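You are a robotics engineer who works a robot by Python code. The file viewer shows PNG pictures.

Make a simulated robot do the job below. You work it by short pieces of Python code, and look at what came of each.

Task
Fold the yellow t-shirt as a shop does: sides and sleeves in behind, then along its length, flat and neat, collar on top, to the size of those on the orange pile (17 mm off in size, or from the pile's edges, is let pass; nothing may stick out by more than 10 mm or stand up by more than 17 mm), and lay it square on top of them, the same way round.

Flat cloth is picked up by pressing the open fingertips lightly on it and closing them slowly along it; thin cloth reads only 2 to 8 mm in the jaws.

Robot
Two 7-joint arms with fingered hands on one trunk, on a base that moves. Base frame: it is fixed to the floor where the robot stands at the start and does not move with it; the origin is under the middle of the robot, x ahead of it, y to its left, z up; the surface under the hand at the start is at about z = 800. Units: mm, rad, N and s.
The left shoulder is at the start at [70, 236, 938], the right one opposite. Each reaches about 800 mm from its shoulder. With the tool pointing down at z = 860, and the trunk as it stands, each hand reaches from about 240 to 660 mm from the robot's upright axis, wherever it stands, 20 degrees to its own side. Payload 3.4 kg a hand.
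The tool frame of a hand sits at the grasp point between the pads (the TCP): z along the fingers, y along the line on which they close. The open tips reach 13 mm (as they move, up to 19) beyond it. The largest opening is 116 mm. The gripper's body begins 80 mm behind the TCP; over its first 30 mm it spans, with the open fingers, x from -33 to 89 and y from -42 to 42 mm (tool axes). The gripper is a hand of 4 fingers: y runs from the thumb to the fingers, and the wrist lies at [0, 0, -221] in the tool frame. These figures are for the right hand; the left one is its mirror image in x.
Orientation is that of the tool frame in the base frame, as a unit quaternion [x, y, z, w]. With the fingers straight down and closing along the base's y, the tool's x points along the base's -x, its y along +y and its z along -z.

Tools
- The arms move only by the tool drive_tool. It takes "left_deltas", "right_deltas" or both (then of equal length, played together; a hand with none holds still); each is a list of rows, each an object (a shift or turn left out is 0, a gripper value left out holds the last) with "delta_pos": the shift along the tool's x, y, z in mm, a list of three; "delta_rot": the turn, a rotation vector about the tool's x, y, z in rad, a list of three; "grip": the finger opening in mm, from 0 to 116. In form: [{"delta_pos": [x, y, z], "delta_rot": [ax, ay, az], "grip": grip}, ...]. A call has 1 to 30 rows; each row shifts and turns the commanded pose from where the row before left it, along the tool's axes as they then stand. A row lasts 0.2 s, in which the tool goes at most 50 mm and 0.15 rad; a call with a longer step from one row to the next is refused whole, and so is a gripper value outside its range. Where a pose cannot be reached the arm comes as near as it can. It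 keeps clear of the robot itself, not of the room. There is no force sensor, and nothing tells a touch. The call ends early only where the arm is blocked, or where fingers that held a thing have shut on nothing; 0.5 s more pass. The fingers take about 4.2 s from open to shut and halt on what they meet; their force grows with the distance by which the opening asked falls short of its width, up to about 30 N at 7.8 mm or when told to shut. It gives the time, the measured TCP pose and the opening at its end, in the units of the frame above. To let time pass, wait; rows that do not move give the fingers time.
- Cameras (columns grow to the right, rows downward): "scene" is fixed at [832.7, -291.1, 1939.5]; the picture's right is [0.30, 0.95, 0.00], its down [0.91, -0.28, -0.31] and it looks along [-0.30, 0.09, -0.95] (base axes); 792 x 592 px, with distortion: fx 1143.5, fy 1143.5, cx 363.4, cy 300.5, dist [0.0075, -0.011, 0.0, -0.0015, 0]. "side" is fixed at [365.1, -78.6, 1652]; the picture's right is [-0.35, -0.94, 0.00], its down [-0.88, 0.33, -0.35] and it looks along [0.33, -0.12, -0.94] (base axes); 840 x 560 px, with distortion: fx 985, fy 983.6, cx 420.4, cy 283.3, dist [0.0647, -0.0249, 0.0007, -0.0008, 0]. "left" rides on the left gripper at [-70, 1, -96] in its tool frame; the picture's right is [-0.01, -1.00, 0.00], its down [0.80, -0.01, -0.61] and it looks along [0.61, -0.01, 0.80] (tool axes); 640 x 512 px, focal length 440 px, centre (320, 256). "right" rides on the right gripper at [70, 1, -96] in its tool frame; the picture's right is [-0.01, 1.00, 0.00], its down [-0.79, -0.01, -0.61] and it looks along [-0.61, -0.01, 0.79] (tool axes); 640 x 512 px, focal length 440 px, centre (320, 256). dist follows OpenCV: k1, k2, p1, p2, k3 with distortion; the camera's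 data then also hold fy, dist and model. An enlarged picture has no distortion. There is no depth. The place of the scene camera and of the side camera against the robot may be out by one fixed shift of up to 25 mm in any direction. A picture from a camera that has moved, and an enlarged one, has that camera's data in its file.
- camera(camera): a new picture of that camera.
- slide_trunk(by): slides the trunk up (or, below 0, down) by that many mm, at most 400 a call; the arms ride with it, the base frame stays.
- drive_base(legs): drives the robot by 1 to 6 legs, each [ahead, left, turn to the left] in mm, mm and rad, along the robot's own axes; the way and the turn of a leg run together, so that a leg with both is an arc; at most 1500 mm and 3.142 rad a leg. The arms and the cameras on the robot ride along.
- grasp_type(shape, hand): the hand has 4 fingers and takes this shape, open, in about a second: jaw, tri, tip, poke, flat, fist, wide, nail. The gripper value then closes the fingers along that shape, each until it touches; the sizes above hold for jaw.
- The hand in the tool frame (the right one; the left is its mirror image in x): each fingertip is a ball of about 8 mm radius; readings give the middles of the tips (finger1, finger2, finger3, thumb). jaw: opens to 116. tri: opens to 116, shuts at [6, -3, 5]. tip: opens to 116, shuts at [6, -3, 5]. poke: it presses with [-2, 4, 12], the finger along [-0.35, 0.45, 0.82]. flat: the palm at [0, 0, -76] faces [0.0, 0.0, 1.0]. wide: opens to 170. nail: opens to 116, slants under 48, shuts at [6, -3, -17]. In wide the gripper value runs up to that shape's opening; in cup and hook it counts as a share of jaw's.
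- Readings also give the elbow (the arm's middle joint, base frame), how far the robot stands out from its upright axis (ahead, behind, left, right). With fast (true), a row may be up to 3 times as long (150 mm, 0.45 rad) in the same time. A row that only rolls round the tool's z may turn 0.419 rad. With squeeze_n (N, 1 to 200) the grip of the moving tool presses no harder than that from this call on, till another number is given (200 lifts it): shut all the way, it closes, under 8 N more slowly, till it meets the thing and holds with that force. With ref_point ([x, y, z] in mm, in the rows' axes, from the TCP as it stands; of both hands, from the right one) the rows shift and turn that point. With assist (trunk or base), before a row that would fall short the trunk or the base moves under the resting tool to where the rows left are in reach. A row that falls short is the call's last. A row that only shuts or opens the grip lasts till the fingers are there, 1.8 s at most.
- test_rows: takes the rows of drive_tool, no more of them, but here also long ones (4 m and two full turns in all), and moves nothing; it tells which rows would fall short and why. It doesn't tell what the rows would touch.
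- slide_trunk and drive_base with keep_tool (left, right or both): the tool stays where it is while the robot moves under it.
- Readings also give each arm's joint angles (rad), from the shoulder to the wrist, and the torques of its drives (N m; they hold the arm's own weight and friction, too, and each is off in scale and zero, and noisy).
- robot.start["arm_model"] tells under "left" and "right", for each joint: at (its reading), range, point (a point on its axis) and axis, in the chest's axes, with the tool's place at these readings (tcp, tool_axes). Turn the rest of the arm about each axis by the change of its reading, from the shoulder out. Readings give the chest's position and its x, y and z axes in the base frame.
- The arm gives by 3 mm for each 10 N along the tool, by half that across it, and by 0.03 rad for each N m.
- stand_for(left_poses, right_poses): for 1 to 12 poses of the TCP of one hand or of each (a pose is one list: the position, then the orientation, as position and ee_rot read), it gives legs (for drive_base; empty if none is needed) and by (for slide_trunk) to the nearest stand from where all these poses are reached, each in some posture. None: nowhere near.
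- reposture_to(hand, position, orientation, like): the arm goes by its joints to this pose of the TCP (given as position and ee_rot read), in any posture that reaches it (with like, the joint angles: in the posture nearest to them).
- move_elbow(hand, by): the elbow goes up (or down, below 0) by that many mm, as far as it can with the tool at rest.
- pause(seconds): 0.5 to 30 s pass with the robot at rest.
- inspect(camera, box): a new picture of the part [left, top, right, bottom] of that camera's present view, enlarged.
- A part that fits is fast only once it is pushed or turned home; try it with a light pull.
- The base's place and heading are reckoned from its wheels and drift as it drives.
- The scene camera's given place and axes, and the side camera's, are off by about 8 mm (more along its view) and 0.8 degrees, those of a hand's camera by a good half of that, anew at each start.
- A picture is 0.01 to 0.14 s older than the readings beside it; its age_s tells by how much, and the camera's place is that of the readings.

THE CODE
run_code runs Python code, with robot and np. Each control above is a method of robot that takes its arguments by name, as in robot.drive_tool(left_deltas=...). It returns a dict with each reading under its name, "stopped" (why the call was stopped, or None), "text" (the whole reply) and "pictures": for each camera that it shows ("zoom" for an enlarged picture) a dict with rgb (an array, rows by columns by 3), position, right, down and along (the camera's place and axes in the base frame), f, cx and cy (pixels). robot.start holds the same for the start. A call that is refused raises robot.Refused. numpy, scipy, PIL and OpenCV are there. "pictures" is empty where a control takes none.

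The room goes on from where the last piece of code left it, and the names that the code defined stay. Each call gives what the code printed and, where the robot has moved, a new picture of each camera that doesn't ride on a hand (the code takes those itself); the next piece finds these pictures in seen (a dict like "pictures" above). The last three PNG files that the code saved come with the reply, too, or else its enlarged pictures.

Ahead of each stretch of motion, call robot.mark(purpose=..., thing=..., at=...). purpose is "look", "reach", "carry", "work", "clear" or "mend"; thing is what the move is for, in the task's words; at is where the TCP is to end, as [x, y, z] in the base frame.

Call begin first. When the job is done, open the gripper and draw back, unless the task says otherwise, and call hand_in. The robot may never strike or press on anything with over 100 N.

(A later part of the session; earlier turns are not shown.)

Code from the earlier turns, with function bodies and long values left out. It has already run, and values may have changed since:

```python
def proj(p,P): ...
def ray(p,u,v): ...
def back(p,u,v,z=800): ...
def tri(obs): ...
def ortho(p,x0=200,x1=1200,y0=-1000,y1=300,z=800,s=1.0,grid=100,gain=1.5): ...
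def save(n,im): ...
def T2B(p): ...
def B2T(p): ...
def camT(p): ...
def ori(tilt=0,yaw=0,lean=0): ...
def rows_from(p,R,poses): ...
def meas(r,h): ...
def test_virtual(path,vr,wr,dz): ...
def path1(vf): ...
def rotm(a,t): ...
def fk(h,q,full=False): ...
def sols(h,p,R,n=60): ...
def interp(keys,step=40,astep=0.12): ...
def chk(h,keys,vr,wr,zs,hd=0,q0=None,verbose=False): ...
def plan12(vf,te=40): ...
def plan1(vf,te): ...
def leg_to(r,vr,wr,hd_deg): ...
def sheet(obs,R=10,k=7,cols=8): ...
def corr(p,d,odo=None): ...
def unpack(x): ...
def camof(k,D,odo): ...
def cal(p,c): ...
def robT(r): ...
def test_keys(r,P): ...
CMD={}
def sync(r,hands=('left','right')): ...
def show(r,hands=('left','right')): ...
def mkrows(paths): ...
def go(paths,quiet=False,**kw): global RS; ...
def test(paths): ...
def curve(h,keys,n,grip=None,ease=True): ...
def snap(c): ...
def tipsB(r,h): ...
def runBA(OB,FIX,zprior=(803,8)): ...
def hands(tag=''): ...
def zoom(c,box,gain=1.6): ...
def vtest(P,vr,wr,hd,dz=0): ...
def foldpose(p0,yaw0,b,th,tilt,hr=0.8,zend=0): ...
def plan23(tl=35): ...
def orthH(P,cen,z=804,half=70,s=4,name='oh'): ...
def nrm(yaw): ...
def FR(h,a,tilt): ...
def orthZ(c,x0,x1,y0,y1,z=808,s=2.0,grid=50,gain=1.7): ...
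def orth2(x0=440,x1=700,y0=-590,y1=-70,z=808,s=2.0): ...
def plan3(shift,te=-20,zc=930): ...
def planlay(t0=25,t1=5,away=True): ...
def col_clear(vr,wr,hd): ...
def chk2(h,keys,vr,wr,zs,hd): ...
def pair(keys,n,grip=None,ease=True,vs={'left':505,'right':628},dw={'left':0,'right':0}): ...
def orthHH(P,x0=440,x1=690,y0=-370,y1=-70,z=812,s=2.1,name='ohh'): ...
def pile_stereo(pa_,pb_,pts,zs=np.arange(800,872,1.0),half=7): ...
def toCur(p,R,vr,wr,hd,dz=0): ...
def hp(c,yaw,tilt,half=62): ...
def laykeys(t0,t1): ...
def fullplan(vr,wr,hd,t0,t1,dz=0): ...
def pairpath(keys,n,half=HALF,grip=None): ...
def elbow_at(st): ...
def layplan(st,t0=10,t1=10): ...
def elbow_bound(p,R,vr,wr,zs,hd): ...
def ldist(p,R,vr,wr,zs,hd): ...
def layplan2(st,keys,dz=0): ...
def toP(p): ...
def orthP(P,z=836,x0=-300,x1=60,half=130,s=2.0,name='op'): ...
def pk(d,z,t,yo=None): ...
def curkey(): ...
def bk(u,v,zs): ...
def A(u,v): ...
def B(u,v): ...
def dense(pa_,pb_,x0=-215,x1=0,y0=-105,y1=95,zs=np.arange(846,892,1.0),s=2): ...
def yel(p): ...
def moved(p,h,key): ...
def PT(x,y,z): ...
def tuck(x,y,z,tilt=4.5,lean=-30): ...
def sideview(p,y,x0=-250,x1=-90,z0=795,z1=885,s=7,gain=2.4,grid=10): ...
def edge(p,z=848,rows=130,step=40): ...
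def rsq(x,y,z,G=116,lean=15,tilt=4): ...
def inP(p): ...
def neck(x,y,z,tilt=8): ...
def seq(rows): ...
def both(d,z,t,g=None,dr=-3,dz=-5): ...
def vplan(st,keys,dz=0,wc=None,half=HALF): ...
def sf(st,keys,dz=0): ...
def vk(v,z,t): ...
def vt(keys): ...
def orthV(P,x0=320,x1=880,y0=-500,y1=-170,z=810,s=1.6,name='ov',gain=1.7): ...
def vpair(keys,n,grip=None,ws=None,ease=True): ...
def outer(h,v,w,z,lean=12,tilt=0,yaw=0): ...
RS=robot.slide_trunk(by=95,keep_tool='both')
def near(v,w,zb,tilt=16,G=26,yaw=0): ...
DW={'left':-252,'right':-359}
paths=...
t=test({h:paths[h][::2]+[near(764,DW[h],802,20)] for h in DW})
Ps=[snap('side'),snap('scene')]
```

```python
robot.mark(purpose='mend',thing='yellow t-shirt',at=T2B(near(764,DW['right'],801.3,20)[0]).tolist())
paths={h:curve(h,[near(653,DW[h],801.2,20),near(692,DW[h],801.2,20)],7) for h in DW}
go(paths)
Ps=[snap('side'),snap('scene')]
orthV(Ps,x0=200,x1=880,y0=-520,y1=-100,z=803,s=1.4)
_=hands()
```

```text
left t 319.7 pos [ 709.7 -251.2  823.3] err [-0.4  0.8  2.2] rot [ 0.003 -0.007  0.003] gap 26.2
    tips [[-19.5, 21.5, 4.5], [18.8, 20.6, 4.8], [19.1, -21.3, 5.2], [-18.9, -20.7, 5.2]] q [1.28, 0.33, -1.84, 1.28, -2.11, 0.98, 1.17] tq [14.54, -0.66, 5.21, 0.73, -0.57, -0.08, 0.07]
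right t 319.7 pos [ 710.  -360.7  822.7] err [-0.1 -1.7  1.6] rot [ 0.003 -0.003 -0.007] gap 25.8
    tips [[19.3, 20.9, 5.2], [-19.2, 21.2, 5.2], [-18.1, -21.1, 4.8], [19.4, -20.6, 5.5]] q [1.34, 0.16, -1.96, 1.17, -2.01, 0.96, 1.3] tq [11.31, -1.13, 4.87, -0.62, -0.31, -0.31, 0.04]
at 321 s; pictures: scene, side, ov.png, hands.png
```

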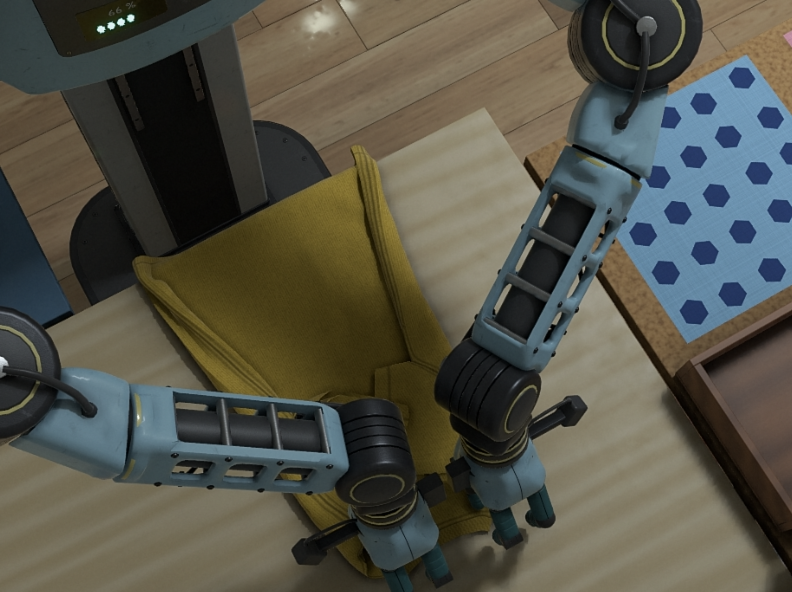

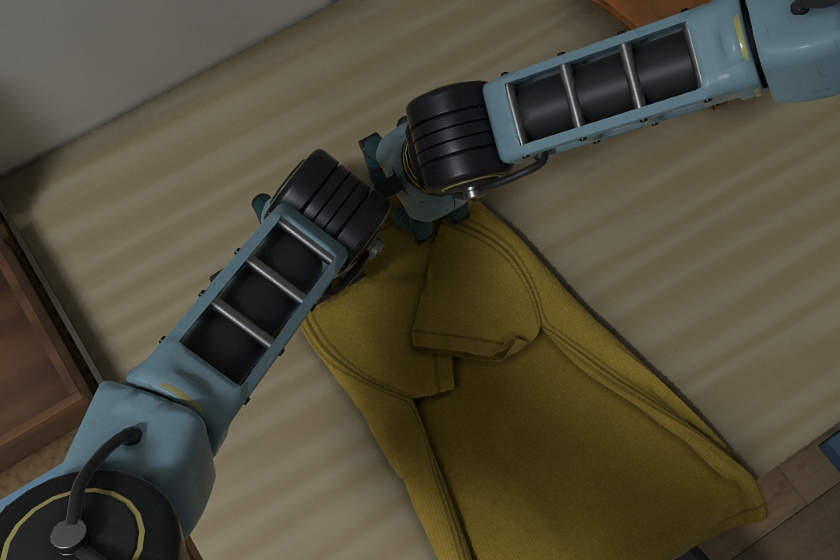

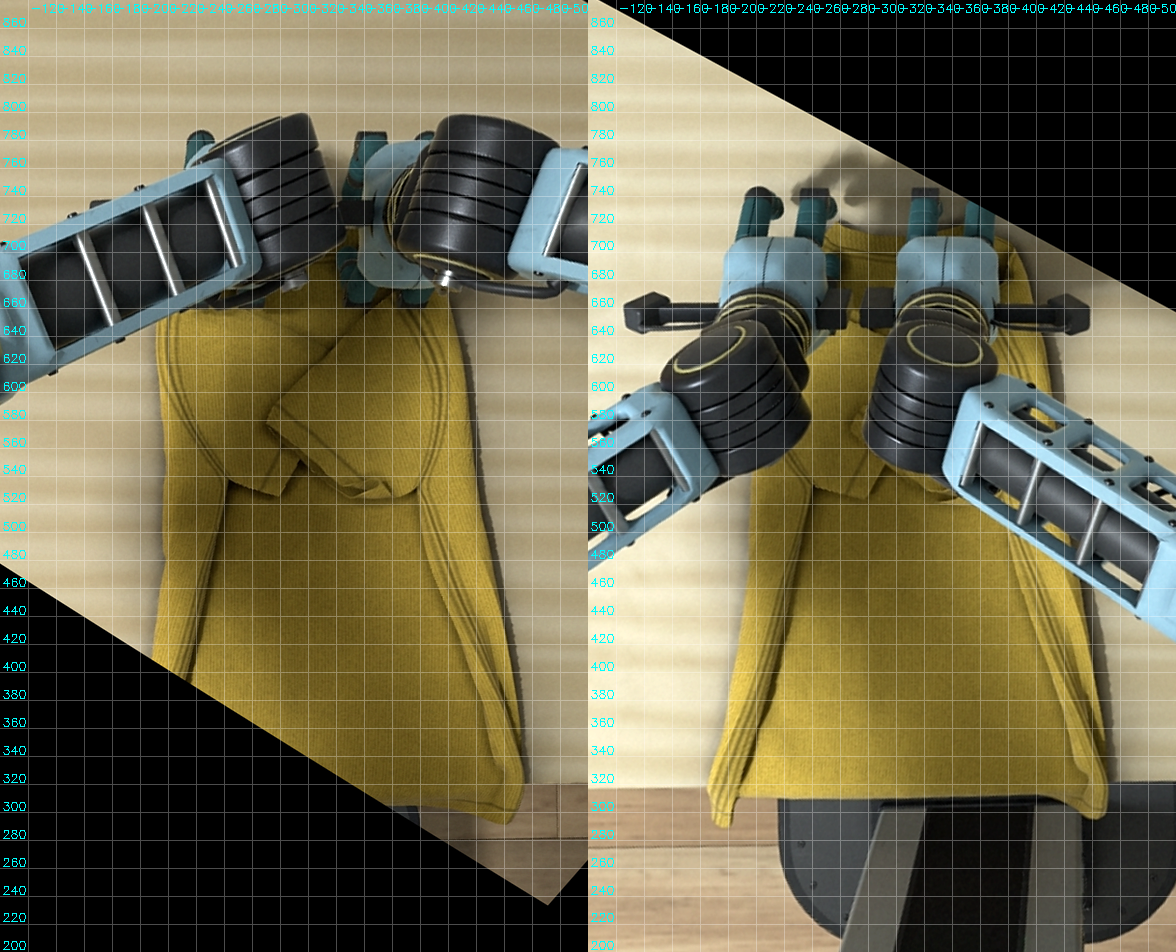

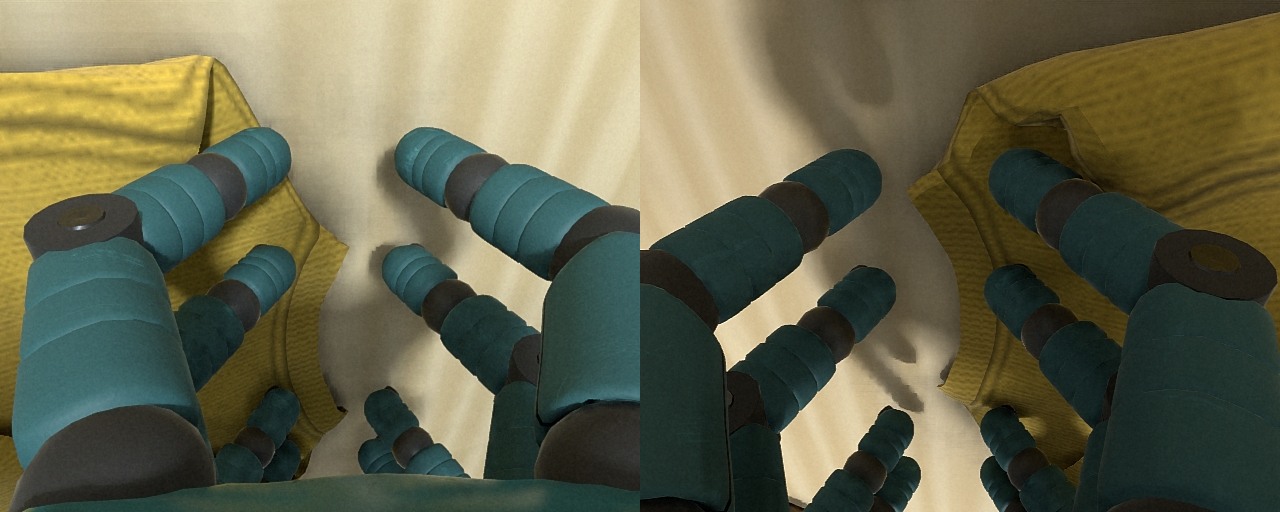

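```python
paths={h:curve(h,[near(764,DW[h],801.4,20)],9) for h in DW}
go(paths)
Ps=[snap('side'),snap('scene')]
orthV(Ps,x0=240,x1=880,y0=-520,y1=-100,z=803,s=1.4)
```

```text
left t 323.5 pos [ 782.5 -251.   824.1] err [0.5 1.  2.8] rot [ 0.003 -0.007  0.003] gap 26.2
    tips [[-19.5, 21.5, 4.5], [18.8, 20.6, 4.8], [19.1, -21.3, 5.2], [-18.9, -20.7, 5.2]] q [1.24, 0.09, -1.75, 0.72, -1.92, 0.92, 0.79] tq [15.1, -1.09, 3.63, -0.05, -0.25, -0.19, -0.04]
right t 323.5 pos [ 783.4 -360.5  822.6] err [ 1.4 -1.5  1.3] rot [ 0.005 -0.002 -0.005] gap 25.9
    tips [[19.3, 20.9, 5.2], [-19.2, 21.2, 5.2], [-18.1, -21.1, 4.8], [19.4, -20.6, 5.5]] q [1.24, -0.12, -1.84, 0.48, -1.81, 0.91, 0.82] tq [12.9, -1.29, 2.61, -0.63, -0.35, -0.43, 0.09]
at 323 s; pictures: scene, side, ov.png
```

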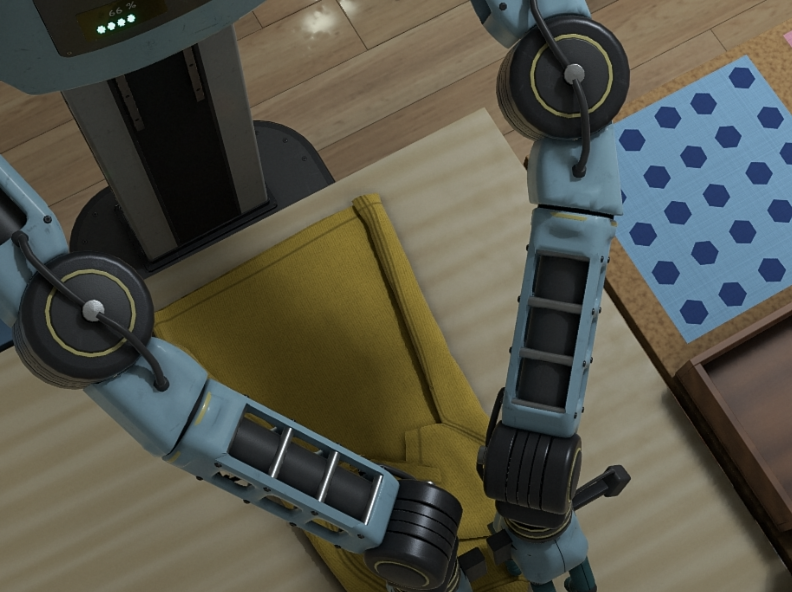

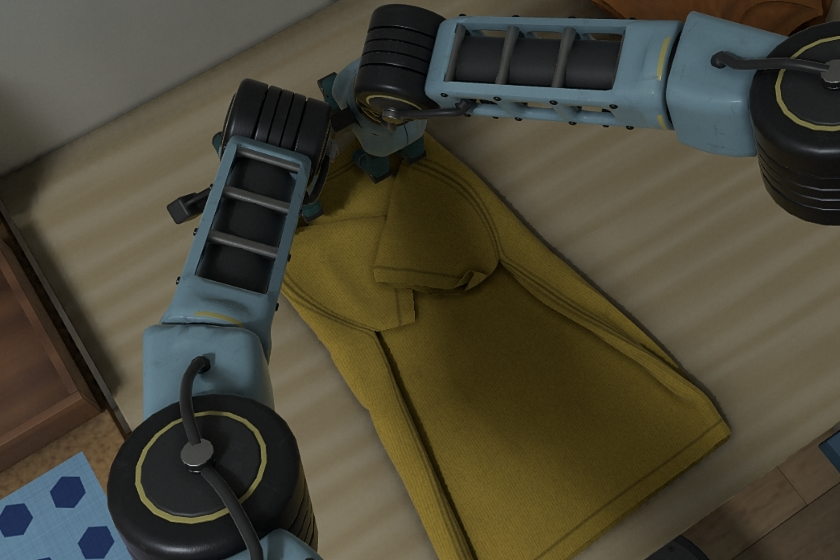

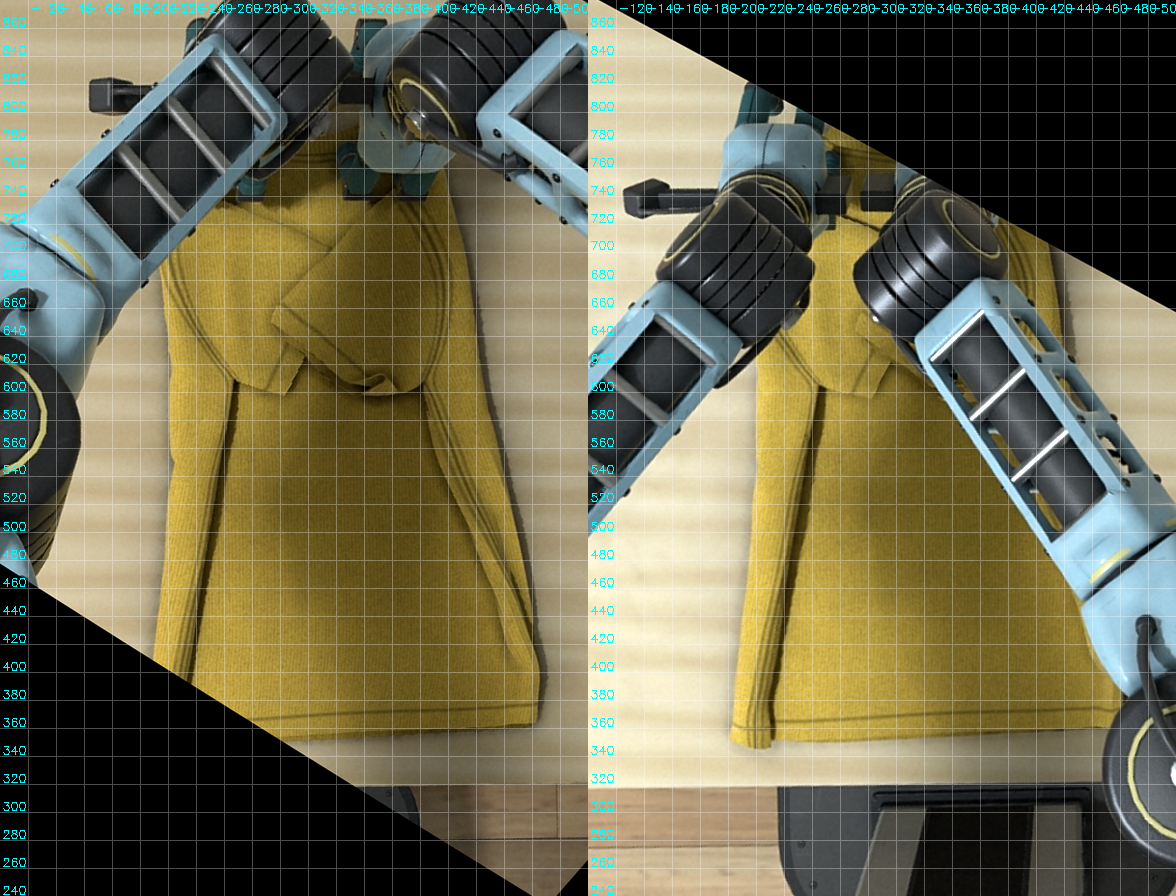

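```python
Z1,i1=zoom('side',[600,310,760,470],2.2)
Z2,i2=zoom('side',[340,160,540,360],2.2)
Z3,i3=zoom('scene',[320,170,440,290],2.0)
save('z1',i1); save('z2',i2); save('z3',i3)
```

```text
at 323 s; pictures: z1.png, z2.png, z3.png
```

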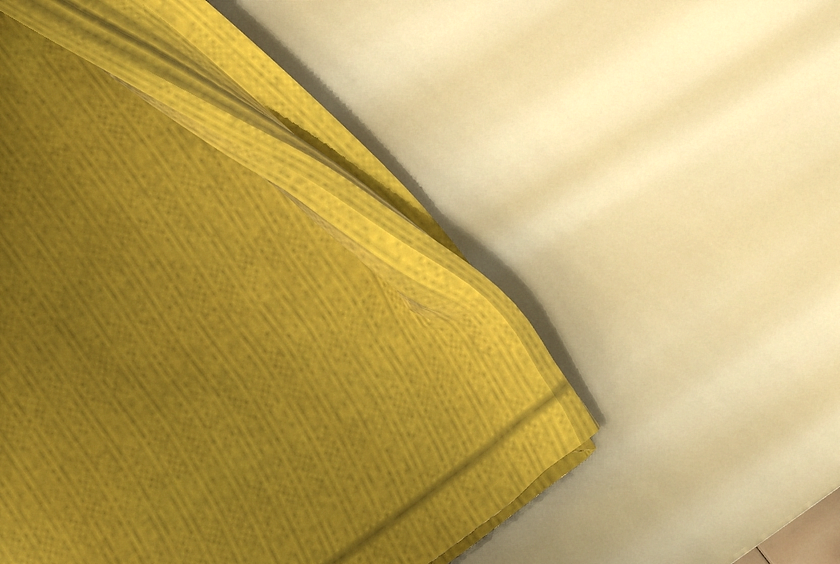

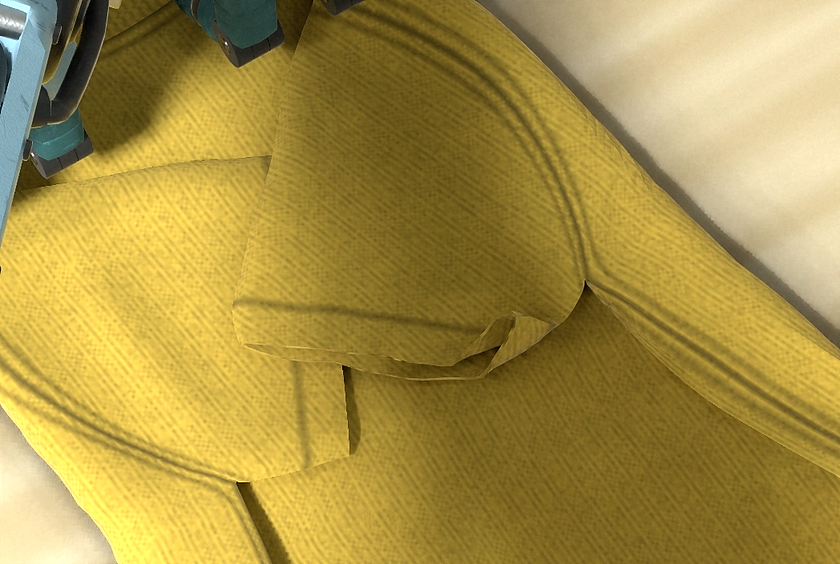

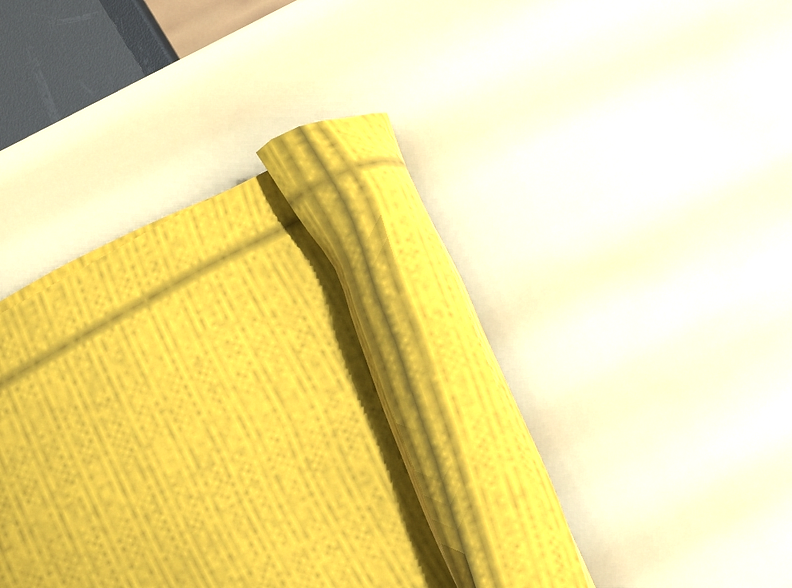

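```python
Ph=hands()
save('hv',np.hstack([ortho(Ph[c],x0=660,x1=840,y0=-460,y1=-180,z=804,s=2.6,grid=20,gain=1.6) for c in ('left','right')]))
save('sv',ortho(Z2,x0=560,x1=780,y0=-470,y1=-190,z=808,s=3.4,grid=20,gain=2.0))
```

```text
at 323 s; pictures: hands.png, hv.png, sv.png
```

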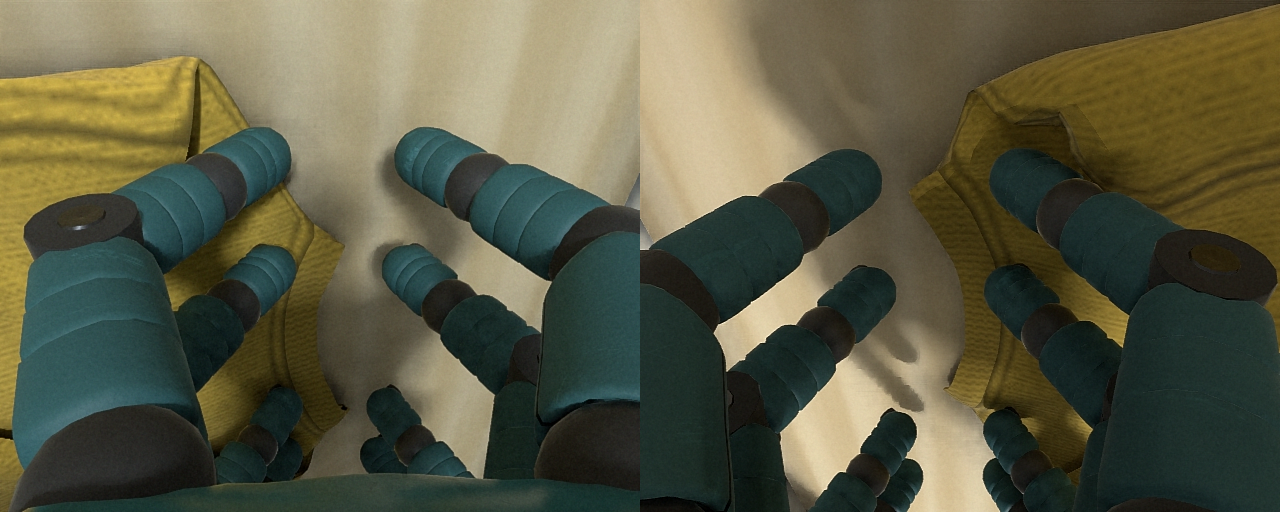

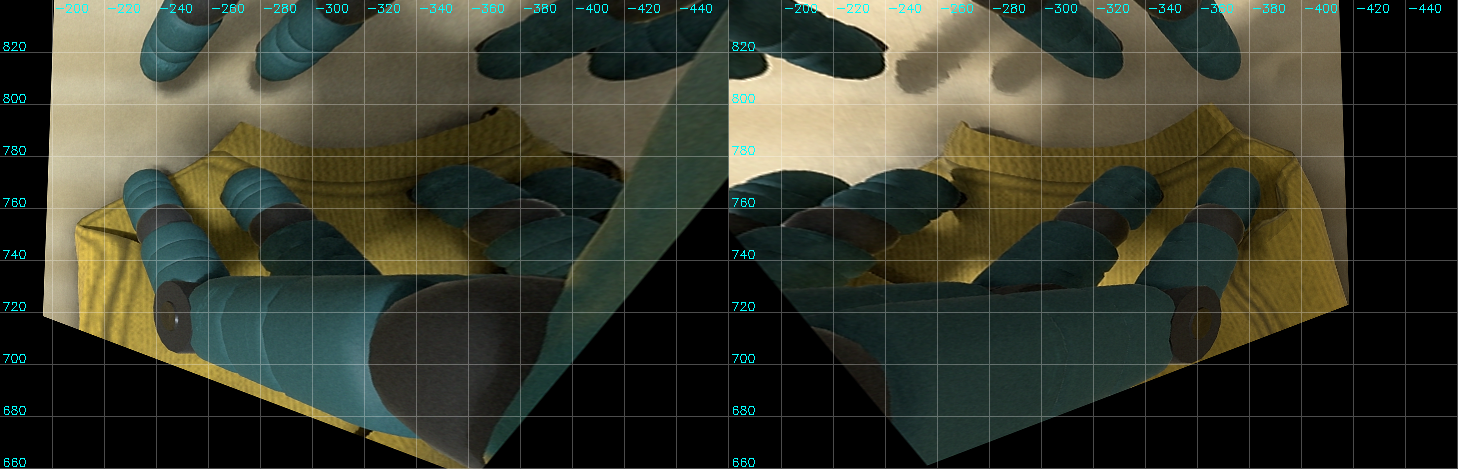

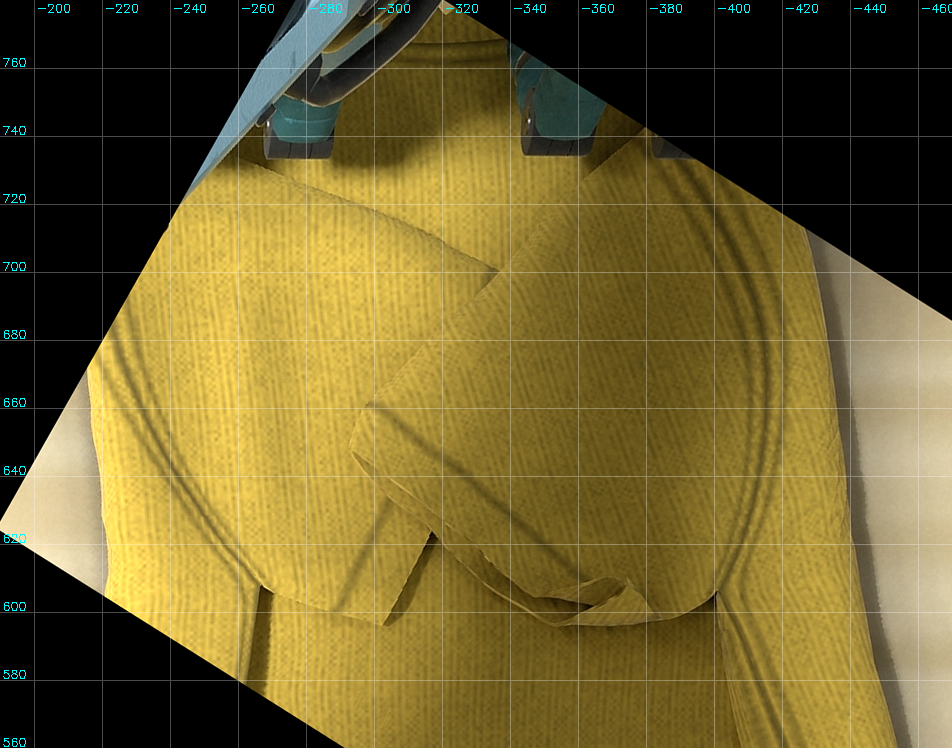

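```python
AX=3.7; C0=np.array([796.5,-320.5,0]); ea=nrm(AX); el=nrm(AX+90)
def SP(s,l,z=0): return C0-ea*s+el*l+[0,0,z]
def inS(p): d=np.array([p[0],p[1],0.])-C0; return np.array([-d@ea,d@el]).round(1)
for n,p in dict(Larm=(608,-266),Rarm=(606,-401),Lcl=(596,-303),Rct=(648,-293),hemL=(347,-205),hemR=(365,-484),foldL=(607,-221),foldR=(607,-440),shL=(755,-210),shR=(780,-398)).items(): print(n,inS(p))
pr=curve('right',[near(760,DW['right'],830,19),([700,-358,880],ori(10,-15)),([616,-346,872],ori(0,-40))],12,24)
pl=curve('left',[near(760,DW['left'],830,19),([715,-215,885],ori(10,20)),([650,-170,900],ori(0,55))],12,24)
print(test({'right':pr,'left':pl}))
print(test({'left':pl+[(np.array([643,-327,818.]),ori(0,63),24),(np.array([646,-380,825.]),ori(0,63),24)]}))
print(test({'right':pr+[(np.array([612,-342,818.]),ori(0,-40),24),(np.array([625,-480,905.]),ori(0,-60),24),(np.array([638,-281,825.]),ori(0,-60),24)]}))
print({h:[j['range'] for j in robot.start['arm_model'][h]['joints']] if 'joints' in robot.start['arm_model'][h] else robot.start['arm_model'][h] for h in ('right',)})
```

```text
Larm [184.6  66.6]
Rarm [195.3 -68. ]
Lcl [199.   30.4]
Rct [146.4  37. ]
hemL [441.1 144.3]
hemR [ 441.2 -135.3]
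foldL [182.7 111.5]
foldR [ 196.8 -107. ]
shL [ 34.3 112.9]
shR [ 21.5 -76.3]
every row is in reach
left hand would fall short: row 13, 14 (row 13: the arm would meet the other arm; short by 10.0 mm and 0.0 rad; the last pose is in reach with the trunk moved by -300.0 mm; with assist the robot looks for a place from which the rows are in reach)
right hand would fall short: row 15 (row 15: the arm would meet the other arm; short by 11.0 mm and 0.0 rad; the last pose is in reach with the trunk moved by 50.0 mm; with assist the robot looks for a place from which the rows are in reach)
{'right': {'at': [0.16511, 2.46371, 0.35989, 1.66836, -0.57718, 1.87012, 1.92719], 'range': [[-1.15192, 2.96706], [-0.40143, 2.56563], [-2.56563, 2.56563], [0.03491, 2.51327], [-2.86234, 2.86234], [-2.00713, 2.00713], [-3.00197, 3.00197]], 'point': [[68.1, -168.1, 0.4], [68.1, -235.0, 0.5], [57.5, -286.4, 63.6], [58.1, -398.4, 221.5], [143.7, -383.0, 273.2], [328.3, -314.0, 334.4], [328.5, -314.1, 279.4]], 'axis': [[0.0, -1.0, 0.0012], [-0.9861, -0.0002, -0.1664], [-0.1296, -0.6263, 0.7687], [-0.445, 0.7296, 0.5193], [0.8945, 0.3345, 0.2966], [-0.3496, 0.9369, -0.0021], [0.0024, -0.0014, -1.0]], 'slides': [False, False, False, False, False, False, False], 'tcp': [328.9, -314.3, 113.0], 'tool_axes': [[-1.0, -0.0008, -0.0024], [-0.0008, 1.0, -0.0014], [0.0024, -0.0014, -1.0]]}}
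at 323 s; pictures: scene, side
```

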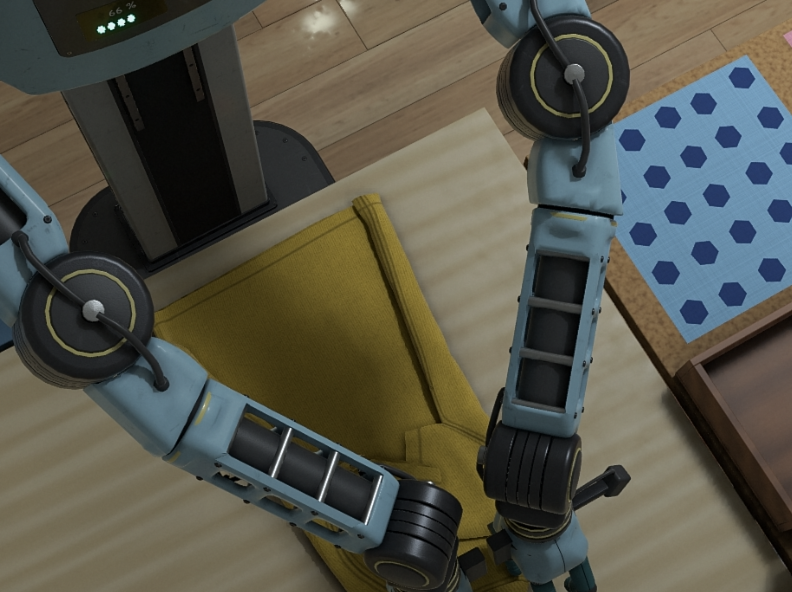

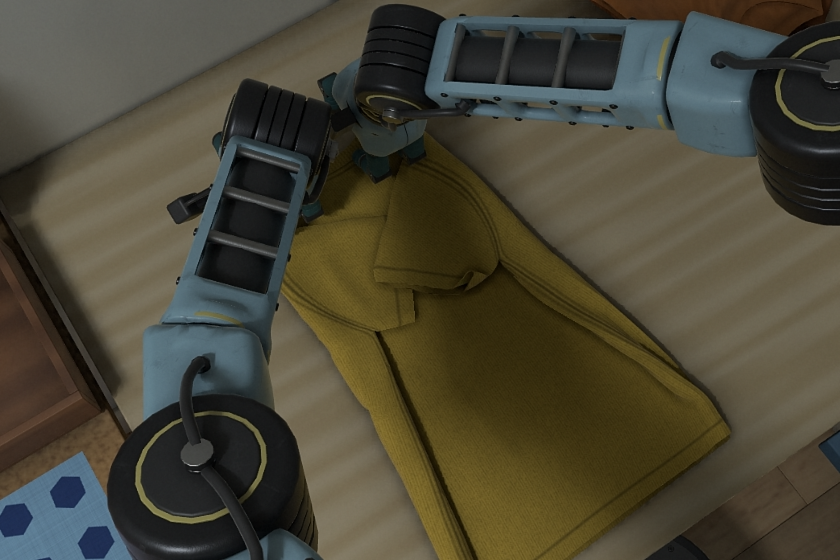

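```python
robot.mark(purpose='mend',thing='right sleeve of the yellow t-shirt',at=T2B([616,-346,872]).tolist())
go({'right':pr,'left':pl})
Ph=hands()
Ps=[snap('side'),snap('scene')]
orthV(Ps,x0=300,x1=860,y0=-520,y1=-160,z=806,s=1.6)
```

```text
right t 326.7 pos [ 616.3 -347.   872.8] err [ 0.3 -1.   0.8] rot [ 0.003 -0.003 -0.005] gap 24.2
    tips [[19.1, 20.3, 4.9], [-19.1, 20.6, 4.6], [-19.1, -20.6, 5.0], [18.8, -19.2, 4.5]] q [1.4, 0.24, -1.81, 1.39, -1.7, 1.26, 1.92] tq [12.17, -0.67, 5.94, 0.09, -0.07, -0.07, 0.05]
left t 326.7 pos [ 649.8 -169.4  902. ] err [-0.2  0.6  2. ] rot [-0.001 -0.006 -0.001] gap 23.8
    tips [[-19.3, 19.6, 3.7], [18.8, 19.8, 5.5], [18.9, -19.4, 4.9], [-19.2, -19.7, 5.1]] q [1.38, 0.63, -1.67, 1.5, -1.72, 1.35, 1.83] tq [14.26, -0.46, 5.75, 0.52, -0.05, 0.1, -0.06]
at 327 s; pictures: scene, side, hands.png, ov.png
```

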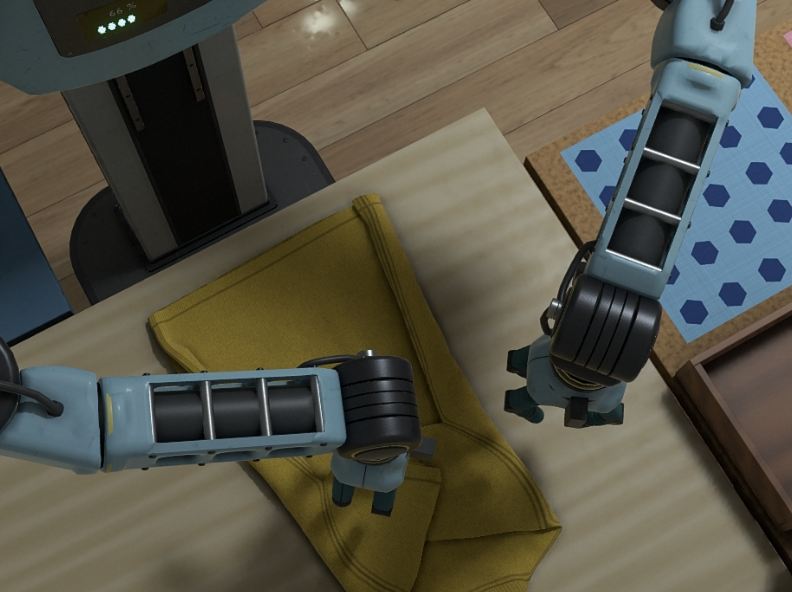

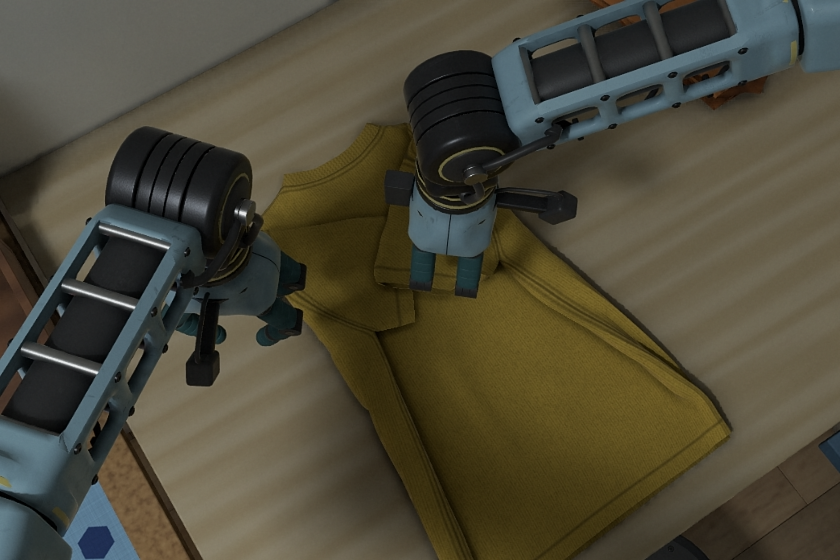

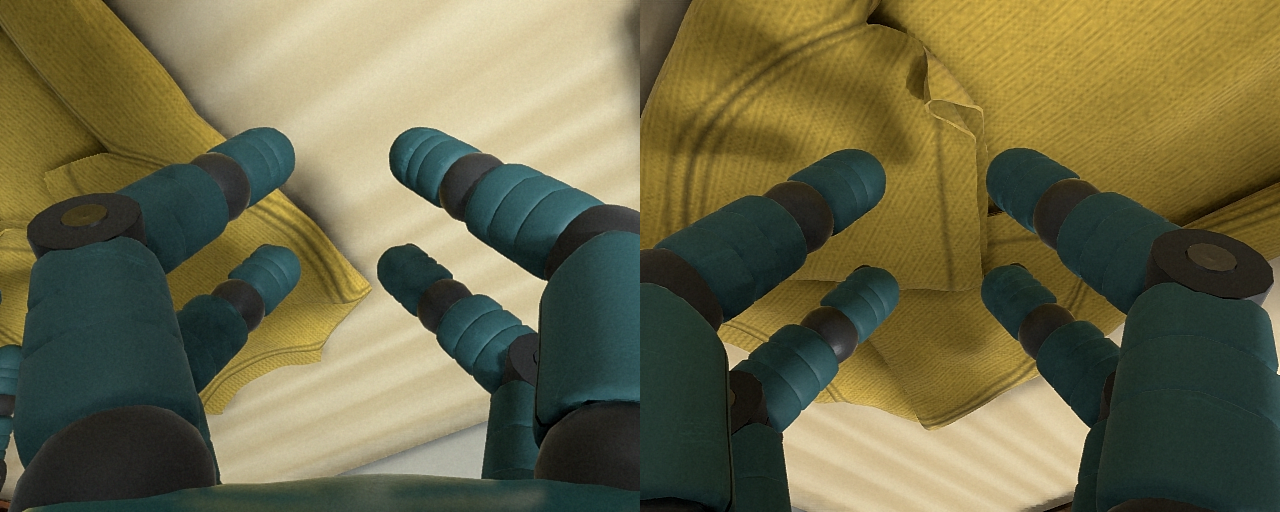

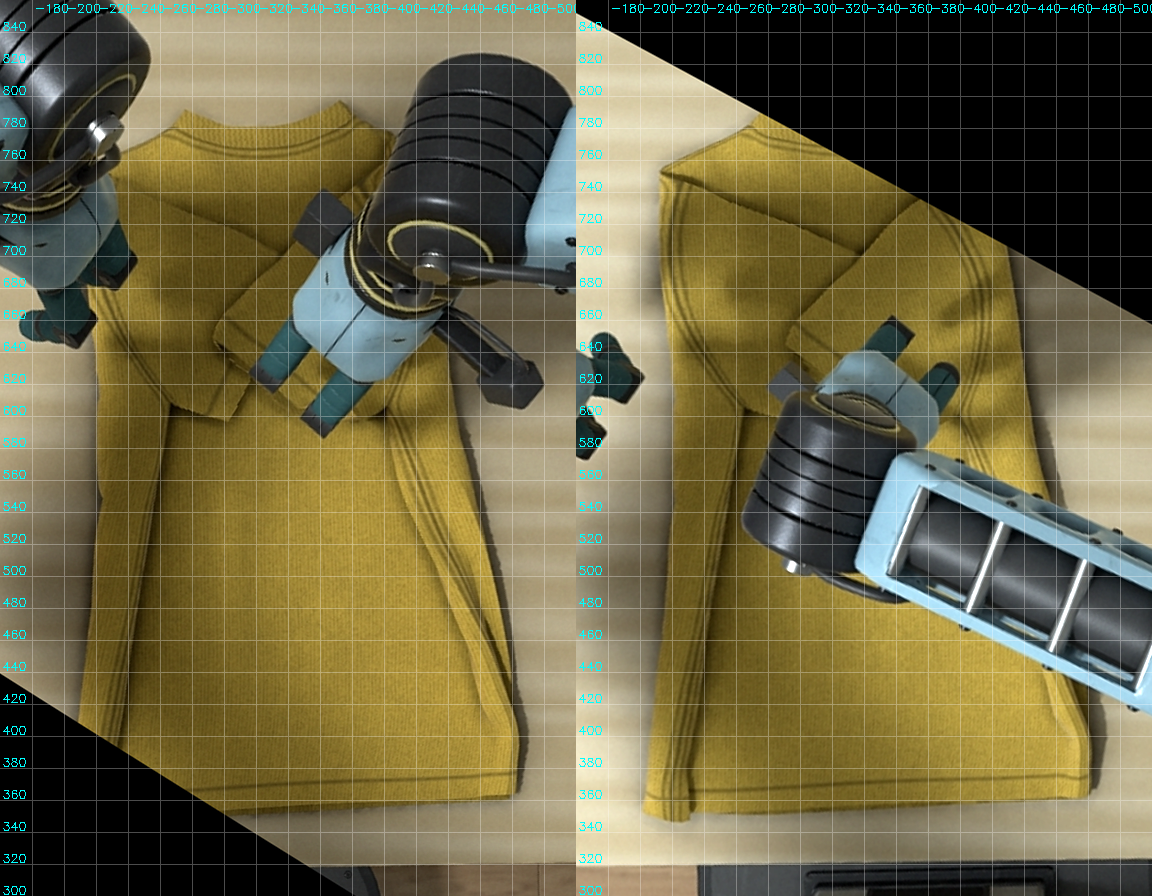

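```python
ZR,ir=zoom('right',[200,0,440,300],1.7)
ZL,il=zoom('left',[0,100,200,260],1.7)
ZS,is_=zoom('side',[360,255,440,345],2.2)
print(ir.shape,il.shape,is_.shape)
save('z1',ir); save('z2',il); save('z3',is_)
```

```text
(512, 640, 3) (512, 640, 3) (564, 840, 3)
at 327 s; pictures: z1.png, z2.png, z3.png
```

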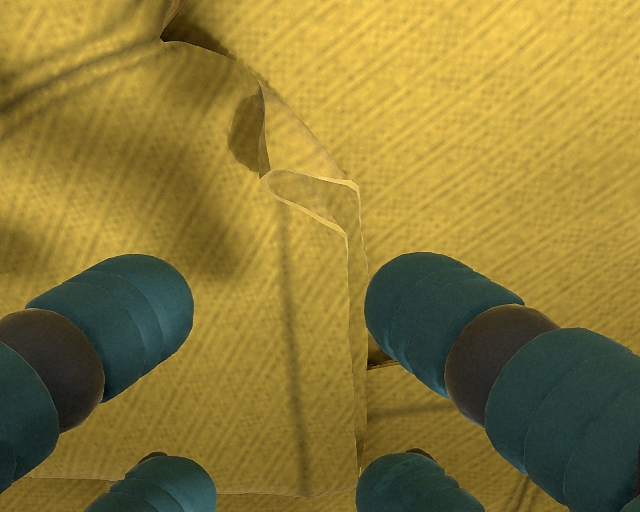

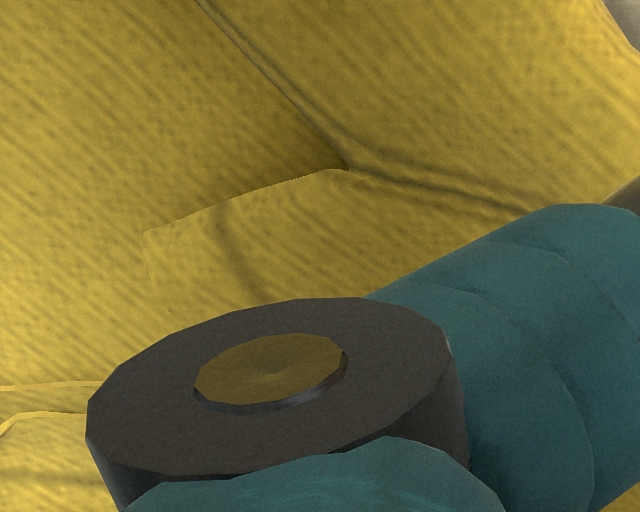

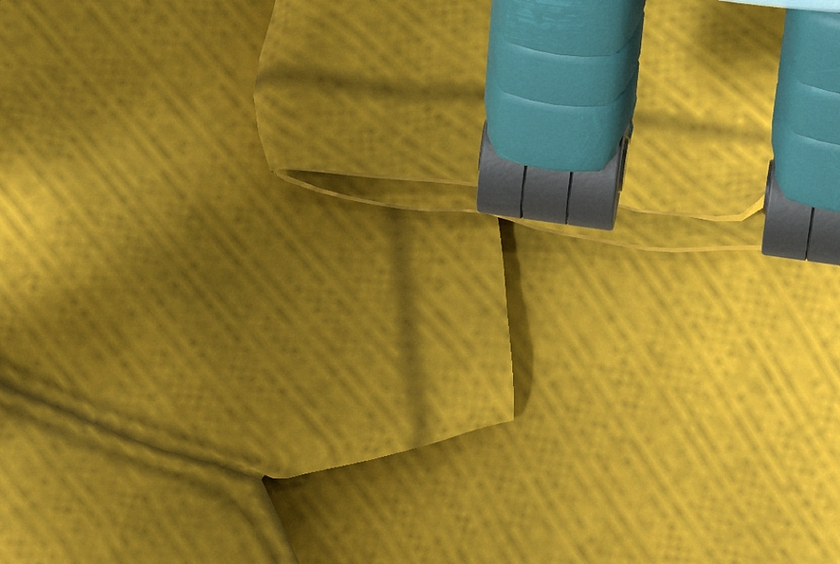

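```python
for n,o in dict(peak=[(Z2,515,313),(ZR,265,175)],upbend=[(Z2,455,365),(ZR,346,233)],lowbend=[(Z2,485,377),(ZR,357,186)],rarm=[(Z2,585,283),(ZR,162,38)],top=[(ZS,276,171),(ZR,358,477)],lcl=[(ZS,514,420),(ZL,143,233)],larm=[(ZS,263,477),(ZL,348,168)],cross=[(ZS,498,217),(ZR,367,366)]).items():
    X,e=tri(o); print(n,X.round(1),np.round(e,1))
```

```text
peak [ 602.5 -369.   830.8] [0.5 0.5]
upbend [ 602.  -346.2  816.7] [0.5 0.5]
lowbend [ 593.9 -352.2  816.1] [0.9 0.9]
rarm [ 601.4 -395.6  824. ] [0.8 0.8]
top [ 643.9 -291.6  816.1] [0.4 0.4]
lcl [ 596.8 -302.8  804.8] [0.3 0.3]
larm [ 607.6 -266.7  808. ] [0. 0.]
cross [ 621.3 -315.8  813.5] [0.4 0.4]
at 327 s; pictures: none, as the robot has not moved
```

```python
RC=(np.array([621.4,-348.2,818.6]),ori(0,-37.7,-1.5))
R=RC[1]; print([ (RC[0]+R@[x,y,5]).round(1).tolist() for x in (19,-19) for y in (20,-20)])
robot.mark(purpose='mend',thing='right cuff of the yellow t-shirt',at=T2B(RC[0]).tolist())
```

```text
[[593.9, -351.1, 814.1], [625.5, -375.6, 814.1], [617.1, -321.0, 813.1], [648.8, -345.5, 813.1]]
at 327 s; pictures: none, as the robot has not moved
```

```python
RC=(np.array([621.2,-348.4,818.6]),ori(0,-37.7,1.5))
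go({'right':curve('right',[(RC[0]+[0,0,14],RC[1]),RC],7)})
ZR,ir=zoom('right',[150,60,470,360],1.7); save('z1',ir)
ZS,is_=zoom('side',[350,220,530,350],2.2); save('z2',is_)
```

```text
right t 328.5 pos [ 621.7 -349.3  819.6] err [ 0.5 -0.9  1. ] rot [ 0.    -0.006 -0.006] gap 24.2
    tips [[19.1, 20.3, 4.9], [-19.1, 20.6, 4.6], [-19.1, -20.6, 5.0], [18.8, -19.2, 4.5]] q [1.3, 0.21, -1.85, 1.28, -1.76, 1.15, 1.84] tq [11.38, -1.21, 5.15, 0.3, -0.16, -0.18, 0.12]
at 328 s; pictures: scene, side, z1.png, z2.png
```

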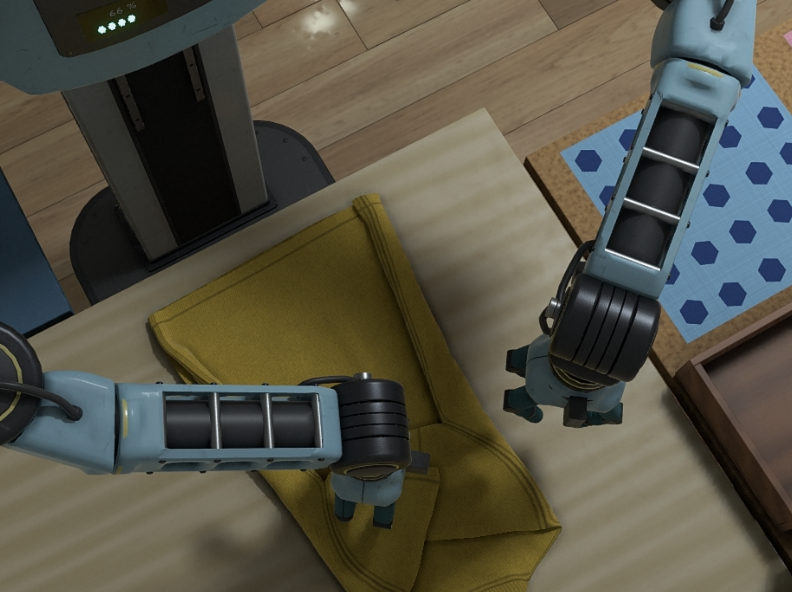

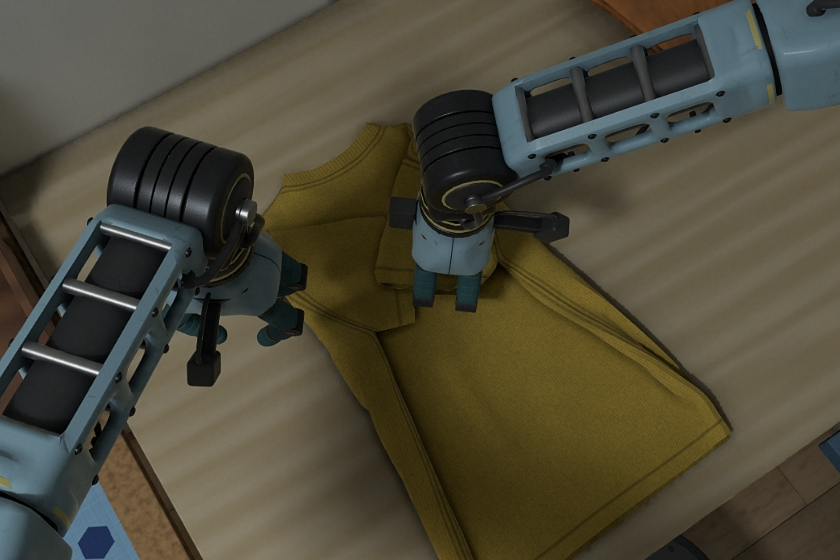

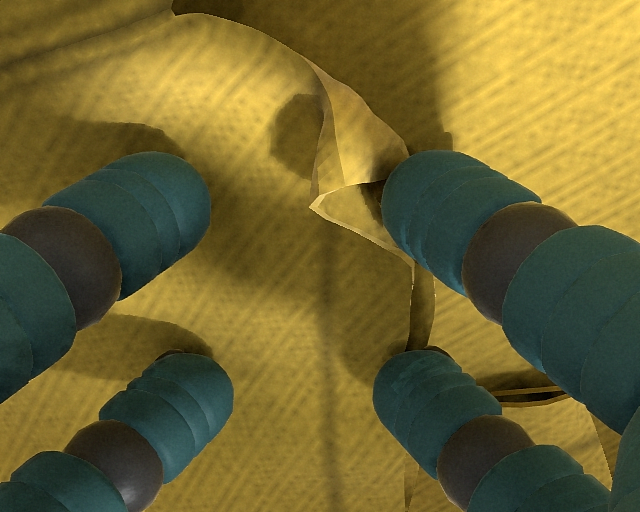

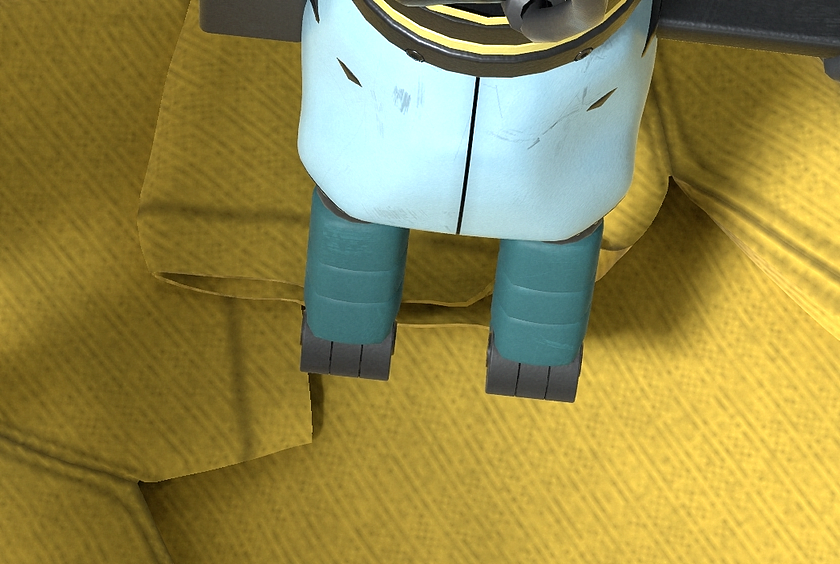

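```python
p,R=CMD['right']
go({'right':[(p,R,g) for g in (20,16,12,6,0)]+[(p,R,0)]})
ZR,ir=zoom('right',[150,60,470,360],1.7); save('z1',ir)
```

```text
right t 330.1 pos [ 621.7 -349.3  818.8] err [ 0.5 -0.9  0.2] rot [ 0.002 -0.005 -0.006] gap 12.2
    tips [[19.2, 6.3, 1.8], [-19.3, 7.1, 2.2], [-19.5, -8.3, 2.5], [19.1, -9.0, 2.0]] q [1.3, 0.21, -1.85, 1.28, -1.76, 1.15, 1.84] tq [11.81, -1.04, 5.61, 0.31, -0.04, -0.1, 0.06]
at 330 s; pictures: scene, side, z1.png
```

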